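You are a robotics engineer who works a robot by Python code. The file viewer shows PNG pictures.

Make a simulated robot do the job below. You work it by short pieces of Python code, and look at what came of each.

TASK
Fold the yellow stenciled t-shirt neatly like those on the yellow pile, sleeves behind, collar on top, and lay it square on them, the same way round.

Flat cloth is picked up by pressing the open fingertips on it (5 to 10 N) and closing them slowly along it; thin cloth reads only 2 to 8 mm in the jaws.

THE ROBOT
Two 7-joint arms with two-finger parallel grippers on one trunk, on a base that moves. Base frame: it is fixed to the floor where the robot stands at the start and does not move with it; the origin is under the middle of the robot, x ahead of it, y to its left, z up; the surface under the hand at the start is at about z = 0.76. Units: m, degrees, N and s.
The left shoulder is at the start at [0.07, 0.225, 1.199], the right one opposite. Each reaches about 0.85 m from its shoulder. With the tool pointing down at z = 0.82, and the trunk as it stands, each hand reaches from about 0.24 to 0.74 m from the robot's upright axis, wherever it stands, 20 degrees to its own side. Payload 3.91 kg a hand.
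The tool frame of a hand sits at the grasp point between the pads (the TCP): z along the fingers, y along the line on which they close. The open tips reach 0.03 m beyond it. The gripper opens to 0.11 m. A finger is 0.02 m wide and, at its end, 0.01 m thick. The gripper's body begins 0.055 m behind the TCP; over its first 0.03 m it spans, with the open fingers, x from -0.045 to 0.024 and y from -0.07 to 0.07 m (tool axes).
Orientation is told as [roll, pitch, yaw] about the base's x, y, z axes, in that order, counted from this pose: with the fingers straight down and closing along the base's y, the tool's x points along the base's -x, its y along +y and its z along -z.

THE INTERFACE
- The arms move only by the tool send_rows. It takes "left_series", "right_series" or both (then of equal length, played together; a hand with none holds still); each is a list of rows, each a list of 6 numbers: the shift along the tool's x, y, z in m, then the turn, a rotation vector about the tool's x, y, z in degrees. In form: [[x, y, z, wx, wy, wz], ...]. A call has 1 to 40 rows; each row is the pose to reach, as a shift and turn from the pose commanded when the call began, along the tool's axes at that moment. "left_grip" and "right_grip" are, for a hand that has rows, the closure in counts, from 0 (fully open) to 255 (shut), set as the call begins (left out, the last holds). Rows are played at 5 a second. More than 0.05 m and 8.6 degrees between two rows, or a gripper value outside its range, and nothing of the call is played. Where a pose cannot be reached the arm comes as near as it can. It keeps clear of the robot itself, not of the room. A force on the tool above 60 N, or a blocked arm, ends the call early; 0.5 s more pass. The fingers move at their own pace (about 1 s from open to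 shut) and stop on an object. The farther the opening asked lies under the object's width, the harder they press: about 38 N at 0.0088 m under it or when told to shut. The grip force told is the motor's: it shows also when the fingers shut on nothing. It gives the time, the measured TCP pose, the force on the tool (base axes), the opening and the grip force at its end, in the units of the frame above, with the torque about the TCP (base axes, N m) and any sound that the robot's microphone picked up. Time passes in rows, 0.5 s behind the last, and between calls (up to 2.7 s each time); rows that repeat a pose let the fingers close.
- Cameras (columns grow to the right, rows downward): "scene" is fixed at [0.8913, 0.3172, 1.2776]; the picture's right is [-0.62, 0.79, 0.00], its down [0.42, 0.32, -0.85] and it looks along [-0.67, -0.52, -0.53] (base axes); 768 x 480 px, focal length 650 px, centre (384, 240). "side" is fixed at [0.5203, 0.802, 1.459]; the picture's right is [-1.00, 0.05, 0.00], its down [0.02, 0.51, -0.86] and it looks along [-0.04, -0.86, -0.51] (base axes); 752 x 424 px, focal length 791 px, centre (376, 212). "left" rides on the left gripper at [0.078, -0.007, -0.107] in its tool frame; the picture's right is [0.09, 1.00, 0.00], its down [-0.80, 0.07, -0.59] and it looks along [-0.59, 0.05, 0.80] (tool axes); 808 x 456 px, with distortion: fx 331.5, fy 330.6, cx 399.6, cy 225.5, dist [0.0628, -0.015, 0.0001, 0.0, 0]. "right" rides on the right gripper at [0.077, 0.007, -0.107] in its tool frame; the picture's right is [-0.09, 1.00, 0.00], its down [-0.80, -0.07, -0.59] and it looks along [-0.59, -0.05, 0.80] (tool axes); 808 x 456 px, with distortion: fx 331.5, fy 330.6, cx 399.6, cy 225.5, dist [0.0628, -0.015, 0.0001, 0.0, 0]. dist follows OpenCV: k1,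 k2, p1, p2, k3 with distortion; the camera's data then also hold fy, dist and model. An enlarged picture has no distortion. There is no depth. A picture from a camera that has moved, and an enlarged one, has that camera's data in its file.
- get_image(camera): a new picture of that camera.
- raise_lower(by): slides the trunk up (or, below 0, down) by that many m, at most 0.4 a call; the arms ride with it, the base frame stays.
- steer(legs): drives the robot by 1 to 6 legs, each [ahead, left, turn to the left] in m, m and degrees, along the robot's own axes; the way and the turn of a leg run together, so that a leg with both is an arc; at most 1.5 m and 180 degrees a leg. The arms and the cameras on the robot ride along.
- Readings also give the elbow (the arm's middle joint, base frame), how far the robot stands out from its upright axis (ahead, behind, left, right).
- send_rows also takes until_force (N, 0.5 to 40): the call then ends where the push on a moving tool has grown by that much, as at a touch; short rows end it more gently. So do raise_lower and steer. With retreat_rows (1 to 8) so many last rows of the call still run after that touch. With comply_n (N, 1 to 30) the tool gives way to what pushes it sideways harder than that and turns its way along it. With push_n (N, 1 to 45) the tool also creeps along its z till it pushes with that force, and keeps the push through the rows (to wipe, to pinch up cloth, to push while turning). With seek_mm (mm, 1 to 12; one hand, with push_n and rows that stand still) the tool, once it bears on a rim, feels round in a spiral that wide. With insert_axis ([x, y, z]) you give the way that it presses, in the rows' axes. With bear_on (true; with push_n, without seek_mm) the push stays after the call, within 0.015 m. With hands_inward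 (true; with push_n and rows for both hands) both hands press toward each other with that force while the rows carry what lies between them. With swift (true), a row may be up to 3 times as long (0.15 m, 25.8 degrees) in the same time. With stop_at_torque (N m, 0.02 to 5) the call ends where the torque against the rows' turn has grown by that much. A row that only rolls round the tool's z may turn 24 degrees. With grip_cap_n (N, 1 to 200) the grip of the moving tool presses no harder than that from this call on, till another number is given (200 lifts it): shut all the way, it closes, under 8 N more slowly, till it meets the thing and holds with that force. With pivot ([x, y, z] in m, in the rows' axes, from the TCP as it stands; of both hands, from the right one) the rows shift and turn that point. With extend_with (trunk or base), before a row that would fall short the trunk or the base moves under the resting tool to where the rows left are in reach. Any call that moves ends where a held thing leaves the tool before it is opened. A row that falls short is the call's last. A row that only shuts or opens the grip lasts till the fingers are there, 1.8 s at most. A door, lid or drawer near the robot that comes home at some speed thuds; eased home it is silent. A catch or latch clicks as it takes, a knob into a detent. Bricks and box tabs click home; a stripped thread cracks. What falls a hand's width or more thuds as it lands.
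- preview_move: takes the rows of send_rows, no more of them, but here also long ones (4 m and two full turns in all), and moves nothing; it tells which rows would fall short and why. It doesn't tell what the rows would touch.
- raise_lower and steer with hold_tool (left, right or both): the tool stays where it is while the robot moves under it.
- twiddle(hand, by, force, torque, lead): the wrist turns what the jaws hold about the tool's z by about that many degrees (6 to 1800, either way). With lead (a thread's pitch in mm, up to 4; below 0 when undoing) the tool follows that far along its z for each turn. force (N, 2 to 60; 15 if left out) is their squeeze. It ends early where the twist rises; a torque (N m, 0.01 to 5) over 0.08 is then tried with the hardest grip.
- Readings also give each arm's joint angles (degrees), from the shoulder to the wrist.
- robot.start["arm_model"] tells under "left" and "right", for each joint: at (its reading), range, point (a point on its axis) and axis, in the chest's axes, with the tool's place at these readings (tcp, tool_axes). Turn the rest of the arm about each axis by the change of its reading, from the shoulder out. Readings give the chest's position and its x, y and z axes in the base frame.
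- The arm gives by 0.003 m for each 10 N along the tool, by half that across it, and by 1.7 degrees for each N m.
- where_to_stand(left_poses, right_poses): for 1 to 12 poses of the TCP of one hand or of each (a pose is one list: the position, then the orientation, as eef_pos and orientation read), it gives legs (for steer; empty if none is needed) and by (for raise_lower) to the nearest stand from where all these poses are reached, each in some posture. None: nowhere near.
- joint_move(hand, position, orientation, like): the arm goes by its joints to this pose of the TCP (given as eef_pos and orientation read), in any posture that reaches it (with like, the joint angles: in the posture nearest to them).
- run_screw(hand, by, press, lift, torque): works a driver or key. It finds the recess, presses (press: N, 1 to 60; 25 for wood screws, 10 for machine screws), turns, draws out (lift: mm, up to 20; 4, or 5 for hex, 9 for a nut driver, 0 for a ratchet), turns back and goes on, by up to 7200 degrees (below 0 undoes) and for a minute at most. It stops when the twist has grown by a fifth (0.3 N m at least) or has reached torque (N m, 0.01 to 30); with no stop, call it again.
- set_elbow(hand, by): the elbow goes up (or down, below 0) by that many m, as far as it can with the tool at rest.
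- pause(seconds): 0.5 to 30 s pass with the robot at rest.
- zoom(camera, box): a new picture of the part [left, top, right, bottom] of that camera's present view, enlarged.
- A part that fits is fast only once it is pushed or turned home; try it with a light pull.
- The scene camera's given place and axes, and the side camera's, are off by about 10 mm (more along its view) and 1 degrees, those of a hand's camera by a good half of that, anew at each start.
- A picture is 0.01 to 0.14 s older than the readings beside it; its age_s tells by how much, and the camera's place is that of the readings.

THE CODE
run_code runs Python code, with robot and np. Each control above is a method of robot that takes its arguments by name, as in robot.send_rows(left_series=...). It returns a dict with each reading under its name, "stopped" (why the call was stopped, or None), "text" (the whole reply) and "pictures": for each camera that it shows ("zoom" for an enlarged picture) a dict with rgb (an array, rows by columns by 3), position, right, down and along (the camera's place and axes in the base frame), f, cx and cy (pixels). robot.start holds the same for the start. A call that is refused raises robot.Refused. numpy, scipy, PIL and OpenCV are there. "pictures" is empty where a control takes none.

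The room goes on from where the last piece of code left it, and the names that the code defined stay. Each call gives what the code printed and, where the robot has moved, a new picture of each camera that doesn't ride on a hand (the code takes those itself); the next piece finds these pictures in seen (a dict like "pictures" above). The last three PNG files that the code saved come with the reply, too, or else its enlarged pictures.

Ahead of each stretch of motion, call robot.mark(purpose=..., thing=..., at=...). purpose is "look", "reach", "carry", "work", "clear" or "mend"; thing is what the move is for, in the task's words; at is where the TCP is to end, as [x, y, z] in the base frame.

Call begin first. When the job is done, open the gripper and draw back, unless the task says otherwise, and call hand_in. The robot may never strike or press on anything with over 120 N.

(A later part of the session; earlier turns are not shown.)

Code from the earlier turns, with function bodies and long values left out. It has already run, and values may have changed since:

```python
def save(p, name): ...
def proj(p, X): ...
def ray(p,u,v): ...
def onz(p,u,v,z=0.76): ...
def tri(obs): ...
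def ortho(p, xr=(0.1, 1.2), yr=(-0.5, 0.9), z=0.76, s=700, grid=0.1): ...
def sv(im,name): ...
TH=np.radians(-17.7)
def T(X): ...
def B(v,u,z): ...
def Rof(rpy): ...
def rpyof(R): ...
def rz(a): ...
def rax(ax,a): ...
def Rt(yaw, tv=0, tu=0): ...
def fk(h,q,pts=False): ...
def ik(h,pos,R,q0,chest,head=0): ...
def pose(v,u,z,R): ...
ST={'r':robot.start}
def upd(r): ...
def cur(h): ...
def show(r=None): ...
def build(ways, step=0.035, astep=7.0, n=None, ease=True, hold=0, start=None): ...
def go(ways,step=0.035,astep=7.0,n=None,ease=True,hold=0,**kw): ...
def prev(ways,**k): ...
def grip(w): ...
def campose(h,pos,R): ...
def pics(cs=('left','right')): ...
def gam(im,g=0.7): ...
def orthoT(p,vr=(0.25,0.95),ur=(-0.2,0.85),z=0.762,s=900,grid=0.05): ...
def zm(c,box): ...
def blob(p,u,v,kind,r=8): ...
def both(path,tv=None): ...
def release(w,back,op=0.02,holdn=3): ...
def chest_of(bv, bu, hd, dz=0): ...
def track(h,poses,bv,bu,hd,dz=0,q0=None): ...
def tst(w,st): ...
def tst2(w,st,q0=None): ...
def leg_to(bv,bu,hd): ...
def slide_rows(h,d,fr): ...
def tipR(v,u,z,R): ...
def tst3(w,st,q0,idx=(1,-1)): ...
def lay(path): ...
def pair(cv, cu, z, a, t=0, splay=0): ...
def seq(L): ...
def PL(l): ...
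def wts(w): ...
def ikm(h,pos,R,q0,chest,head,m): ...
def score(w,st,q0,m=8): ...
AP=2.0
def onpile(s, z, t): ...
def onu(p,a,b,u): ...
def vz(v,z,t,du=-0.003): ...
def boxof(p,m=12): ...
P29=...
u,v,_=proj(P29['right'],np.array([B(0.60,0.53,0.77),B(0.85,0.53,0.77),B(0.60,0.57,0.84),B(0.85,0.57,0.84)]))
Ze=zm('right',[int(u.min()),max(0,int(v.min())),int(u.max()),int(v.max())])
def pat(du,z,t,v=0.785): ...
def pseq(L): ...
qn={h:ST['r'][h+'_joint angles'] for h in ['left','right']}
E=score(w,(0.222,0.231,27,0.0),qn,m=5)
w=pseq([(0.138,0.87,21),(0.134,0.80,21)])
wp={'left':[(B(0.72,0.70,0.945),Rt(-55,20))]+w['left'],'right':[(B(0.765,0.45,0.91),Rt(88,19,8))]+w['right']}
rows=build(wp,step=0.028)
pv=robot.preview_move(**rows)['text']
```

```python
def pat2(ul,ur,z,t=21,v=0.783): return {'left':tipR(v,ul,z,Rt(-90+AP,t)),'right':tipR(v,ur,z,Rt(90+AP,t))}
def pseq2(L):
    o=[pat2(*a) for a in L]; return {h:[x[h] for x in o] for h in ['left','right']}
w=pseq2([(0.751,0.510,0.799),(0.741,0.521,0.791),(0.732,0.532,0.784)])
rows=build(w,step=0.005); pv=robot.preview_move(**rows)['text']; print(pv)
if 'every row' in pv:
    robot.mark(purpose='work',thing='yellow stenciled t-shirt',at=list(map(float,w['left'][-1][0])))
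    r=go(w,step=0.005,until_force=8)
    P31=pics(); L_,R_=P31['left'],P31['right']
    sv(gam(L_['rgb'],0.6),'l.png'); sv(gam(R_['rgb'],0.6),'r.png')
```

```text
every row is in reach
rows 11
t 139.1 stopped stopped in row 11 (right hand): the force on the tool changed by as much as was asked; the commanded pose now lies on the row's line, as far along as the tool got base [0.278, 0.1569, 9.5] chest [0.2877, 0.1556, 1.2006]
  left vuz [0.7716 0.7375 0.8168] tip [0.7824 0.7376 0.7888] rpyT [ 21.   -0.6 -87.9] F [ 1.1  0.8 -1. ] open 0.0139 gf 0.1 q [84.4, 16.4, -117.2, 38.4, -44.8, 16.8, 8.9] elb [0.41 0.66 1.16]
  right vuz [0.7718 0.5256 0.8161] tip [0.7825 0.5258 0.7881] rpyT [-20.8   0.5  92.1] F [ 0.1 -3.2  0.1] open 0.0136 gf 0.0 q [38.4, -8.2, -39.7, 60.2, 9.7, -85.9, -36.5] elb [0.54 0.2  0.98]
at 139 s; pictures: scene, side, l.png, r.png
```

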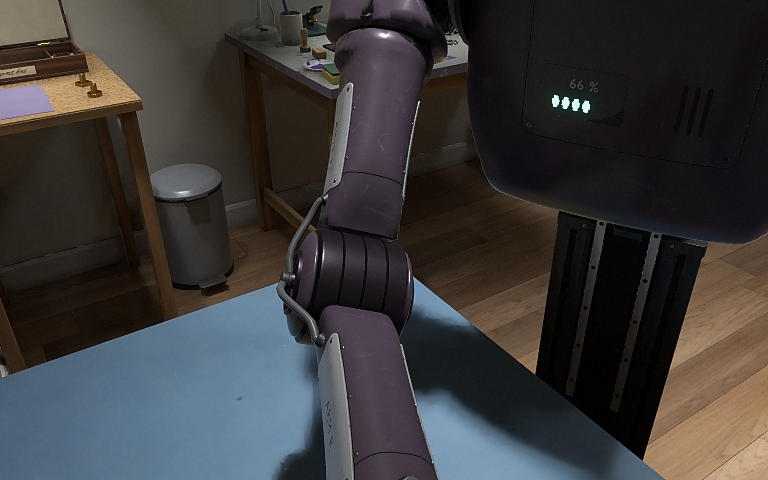

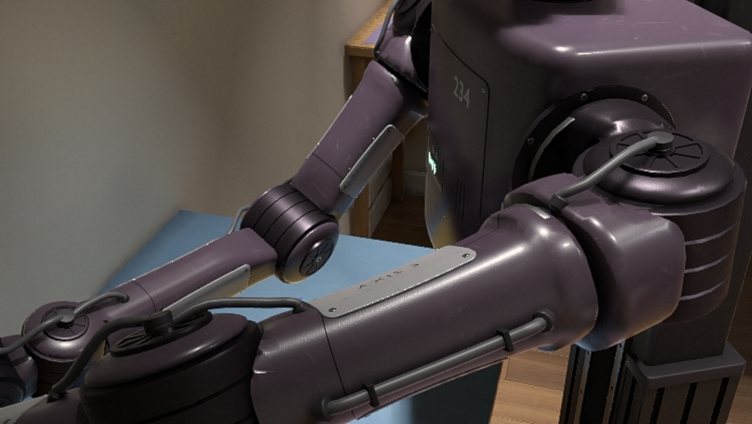

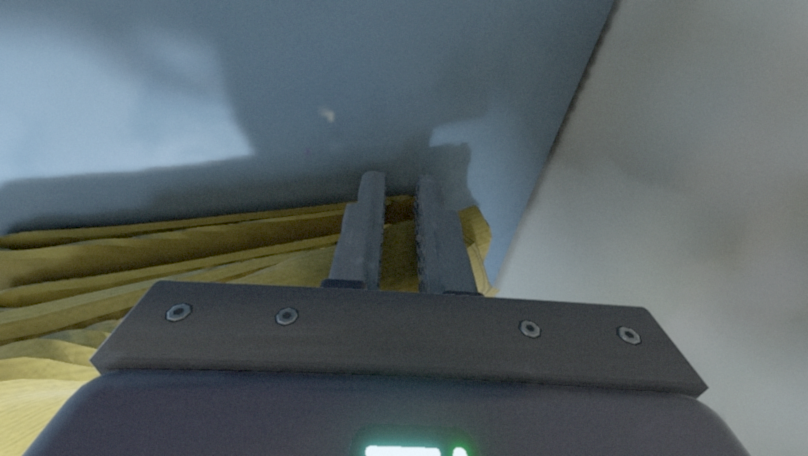

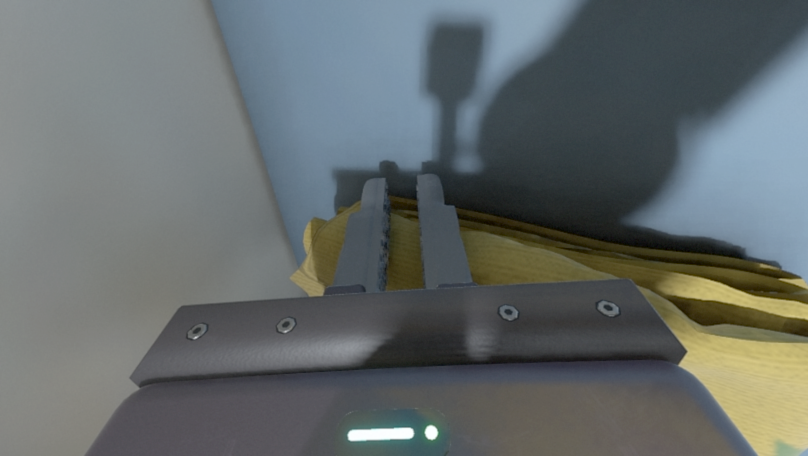

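```python
w=pseq2([(0.757,0.506,0.79),(0.775,0.488,0.84,21,0.765),(0.785,0.478,0.95,21,0.715)])
rows=build(w,step=0.022); pv=robot.preview_move(**rows)['text']; print(pv)
if 'every row' in pv:
    robot.mark(purpose='clear',thing='yellow stenciled t-shirt',at=list(map(float,w['left'][-1][0])))
    r=go({h:w[h][:2] for h in w},step=0.014)
    r=go({h:w[h][2:] for h in w},step=0.03,left_grip=0,right_grip=0)
    P32=pics(); L_,R_=P32['left'],P32['right']
    Za=zm('left',boxof(L_)); Zb=zm('right',boxof(R_))
    sv(gam(Za['rgb'],0.6),'z1.png'); sv(gam(Zb['rgb'],0.6),'z2.png')
    sv(np.hstack([gam(orthoT(p,(0.56,0.90),(0.48,0.78),z=0.818,s=1700,grid=0.02),0.6) for p in [Za,Zb]]),'o.png')
```

```text
every row is in reach
rows 7
t 141.5 stopped None base [0.278, 0.1569, 9.5] chest [0.2879, 0.1557, 1.2007]
  left vuz [0.755  0.7753 0.867 ] tip [0.7657 0.7752 0.839 ] rpyT [ 20.9  -0.7 -88.5] F [ 2.4  0.6 -1.6] open 0.0139 gf 0.1 q [90.2, 22.5, -116.5, 42.7, -49.0, 19.2, 5.2] elb [0.39 0.68 1.19]
  right vuz [0.7539 0.4885 0.8679] tip [0.7647 0.4885 0.8399] rpyT [-21.2   0.8  91.9] F [-0.8 -1.4 -1.6] open 0.0136 gf 0.1 q [34.5, -1.6, -40.6, 78.7, 9.7, -97.6, -36.8] elb [0.54 0.17 0.96]
rows 5
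t 144.0 stopped None base [0.278, 0.1569, 9.5] chest [0.2877, 0.156, 1.2017]
  left vuz [0.7098 0.7838 0.9639] tip [0.7207 0.7838 0.9359] rpyT [ 21.2  -0.8 -88. ] F [ 1.2 -1.1 -3.7] open 0.1096 gf 0.0 q [102.7, 36.3, -113.1, 63.0, -58.5, 15.3, 7.0] elb [0.33 0.72 1.25]
  right vuz [0.7139 0.4801 0.9557] tip [0.7246 0.4802 0.9277] rpyT [-20.8   0.4  91.9] F [-0.  -1.3 -1.1] open 0.1099 gf 0.1 q [41.3, 1.5, -49.6, 90.6, 29.4, -113.8, -48.1] elb [0.57 0.16 0.98]
at 144 s; pictures: scene, side, z1.png, z2.png, o.png
```

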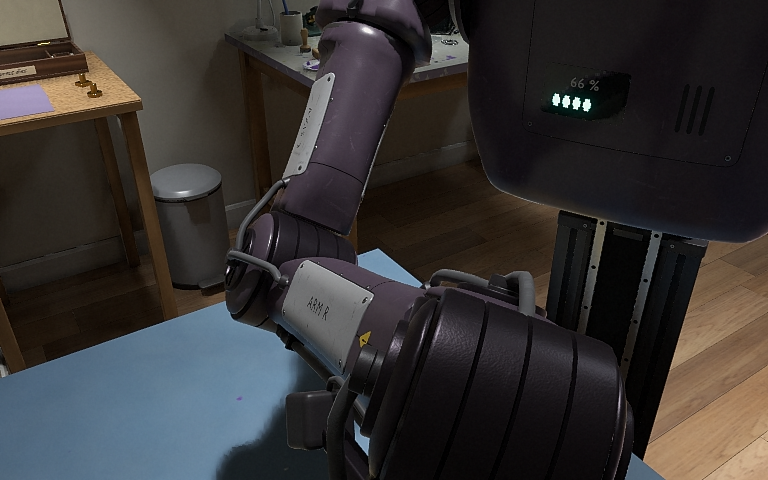

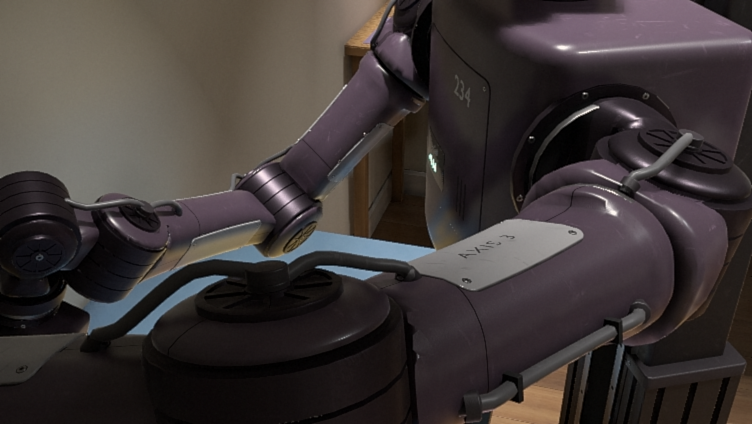

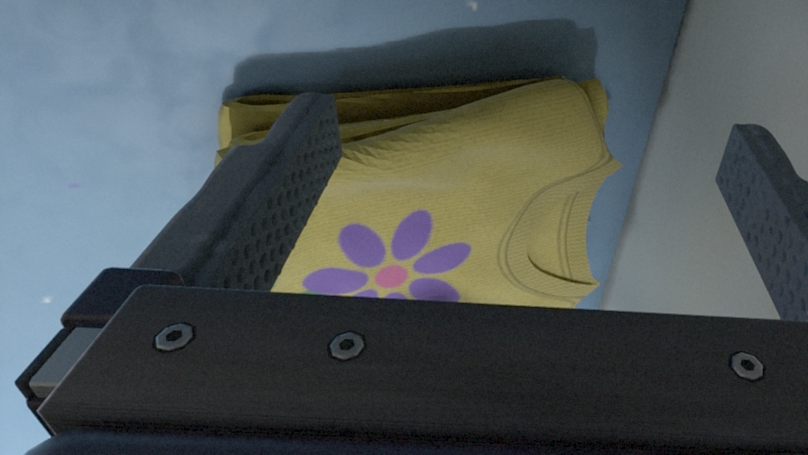

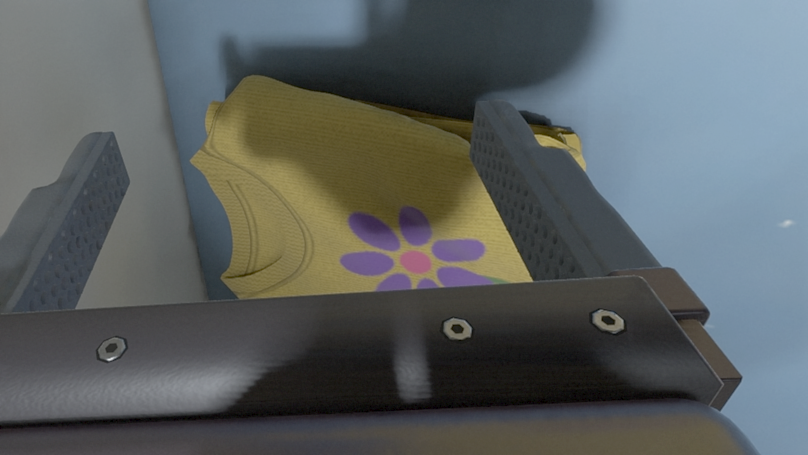

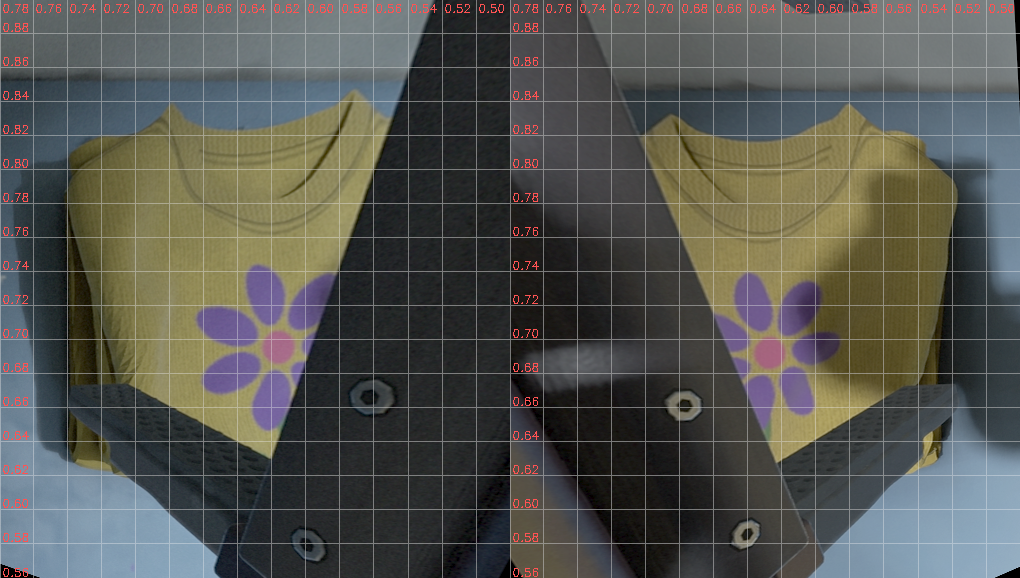

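```python
robot.mark(purpose='clear',thing='yellow stenciled t-shirt',at=list(map(float,cur('left')[0]+np.array([0,0,0.14]))))
r=upd(robot.raise_lower(by=0.14)); show(r)
P33=pics(); L_,R_=P33['left'],P33['right']
Za=zm('left',boxof(L_,4)); Zb=zm('right',boxof(R_,4))
sv(gam(Za['rgb'],0.6),'z1.png'); sv(gam(Zb['rgb'],0.6),'z2.png')
sv(np.hstack([gam(orthoT(p,(0.56,0.90),(0.48,0.78),z=0.818,s=1700,grid=0.02),0.6) for p in [Za,Zb]]),'o.png')
```

```text
t 146.3 stopped None base [0.278, 0.1569, 9.5] chest [0.2885, 0.1564, 1.3404]
  left vuz [0.7103 0.7849 1.1028] tip [0.7211 0.7849 1.0748] rpyT [ 21.2  -0.8 -88. ] F [ 0.7 -0.7 -1.3] open 0.1096 gf 0.0 q [103.3, 36.1, -114.3, 63.1, -57.9, 15.9, 7.5] elb [0.33 0.72 1.39]
  right vuz [0.714  0.4802 1.094 ] tip [0.7246 0.4803 1.0659] rpyT [-20.7   0.5  91.9] F [-1.  -0.8 -1.5] open 0.1099 gf 0.0 q [41.4, 1.7, -49.9, 90.6, 30.1, -114.0, -48.5] elb [0.57 0.16 1.12]
at 146 s; pictures: scene, side, z1.png, z2.png, o.png
```

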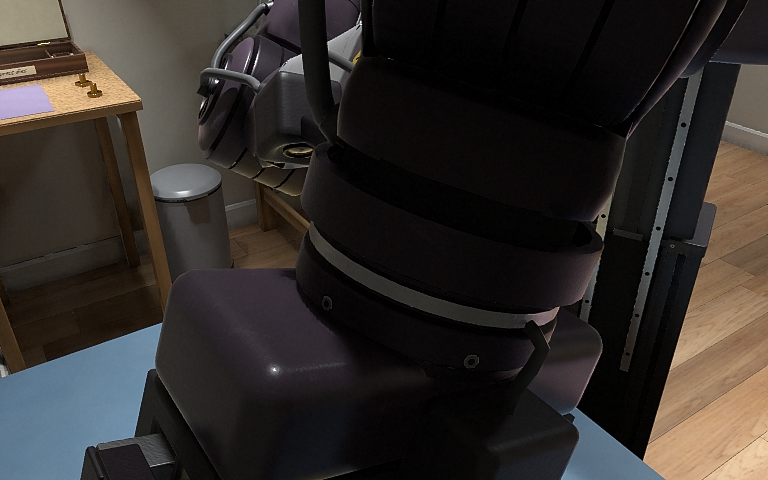

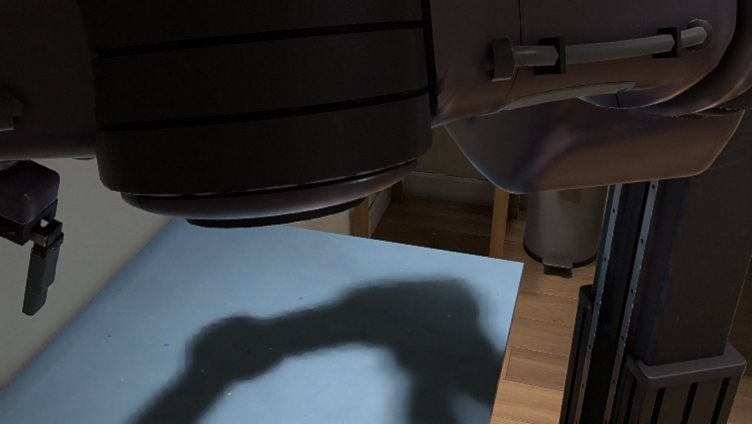

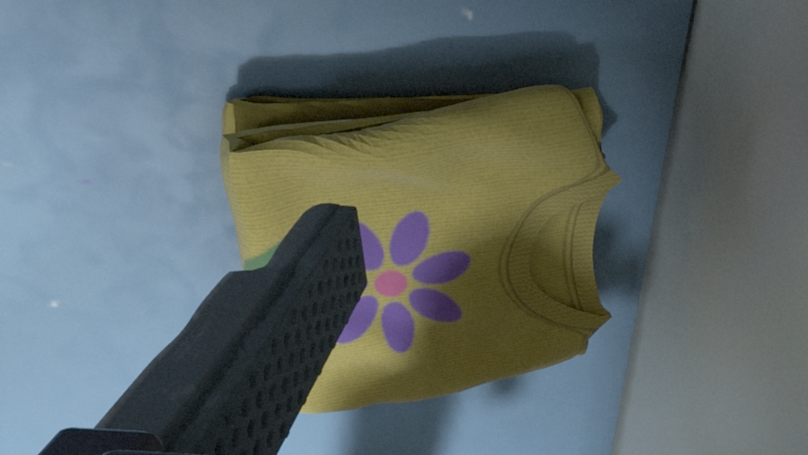

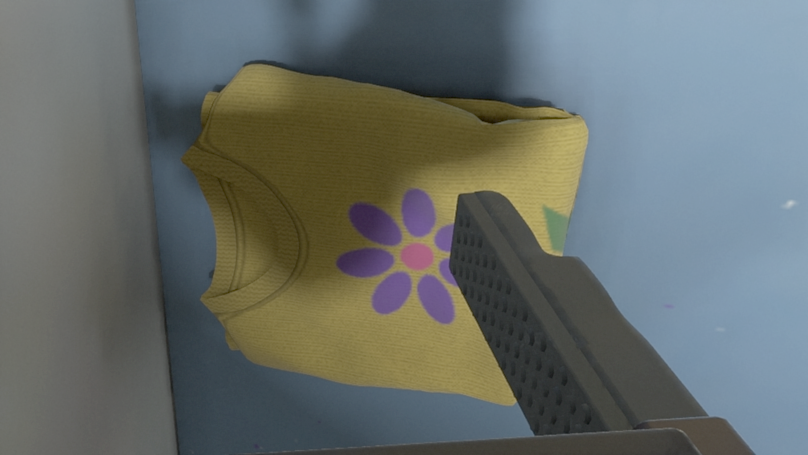

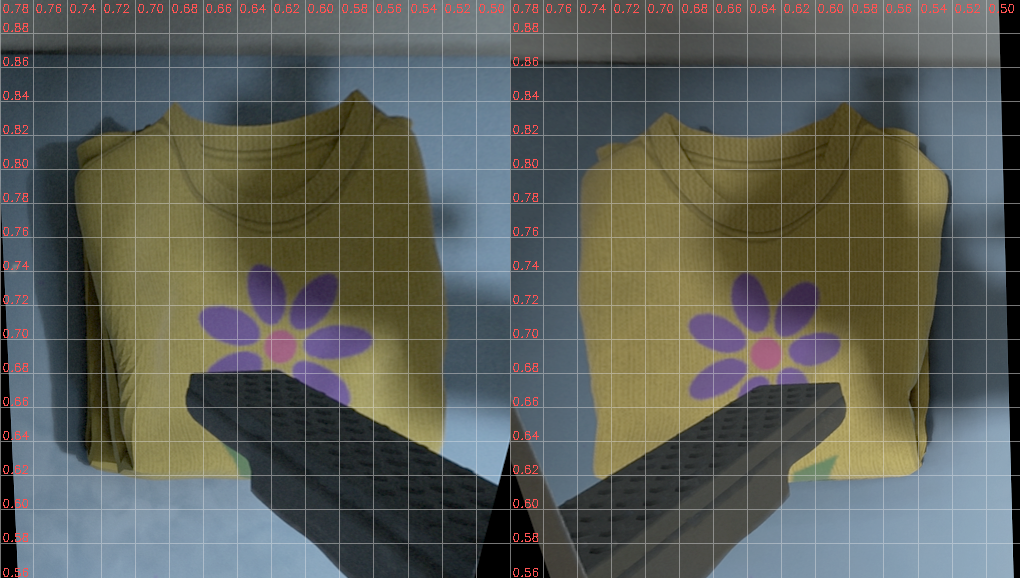

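Request:
hand_in()

```text
Handed in.
```

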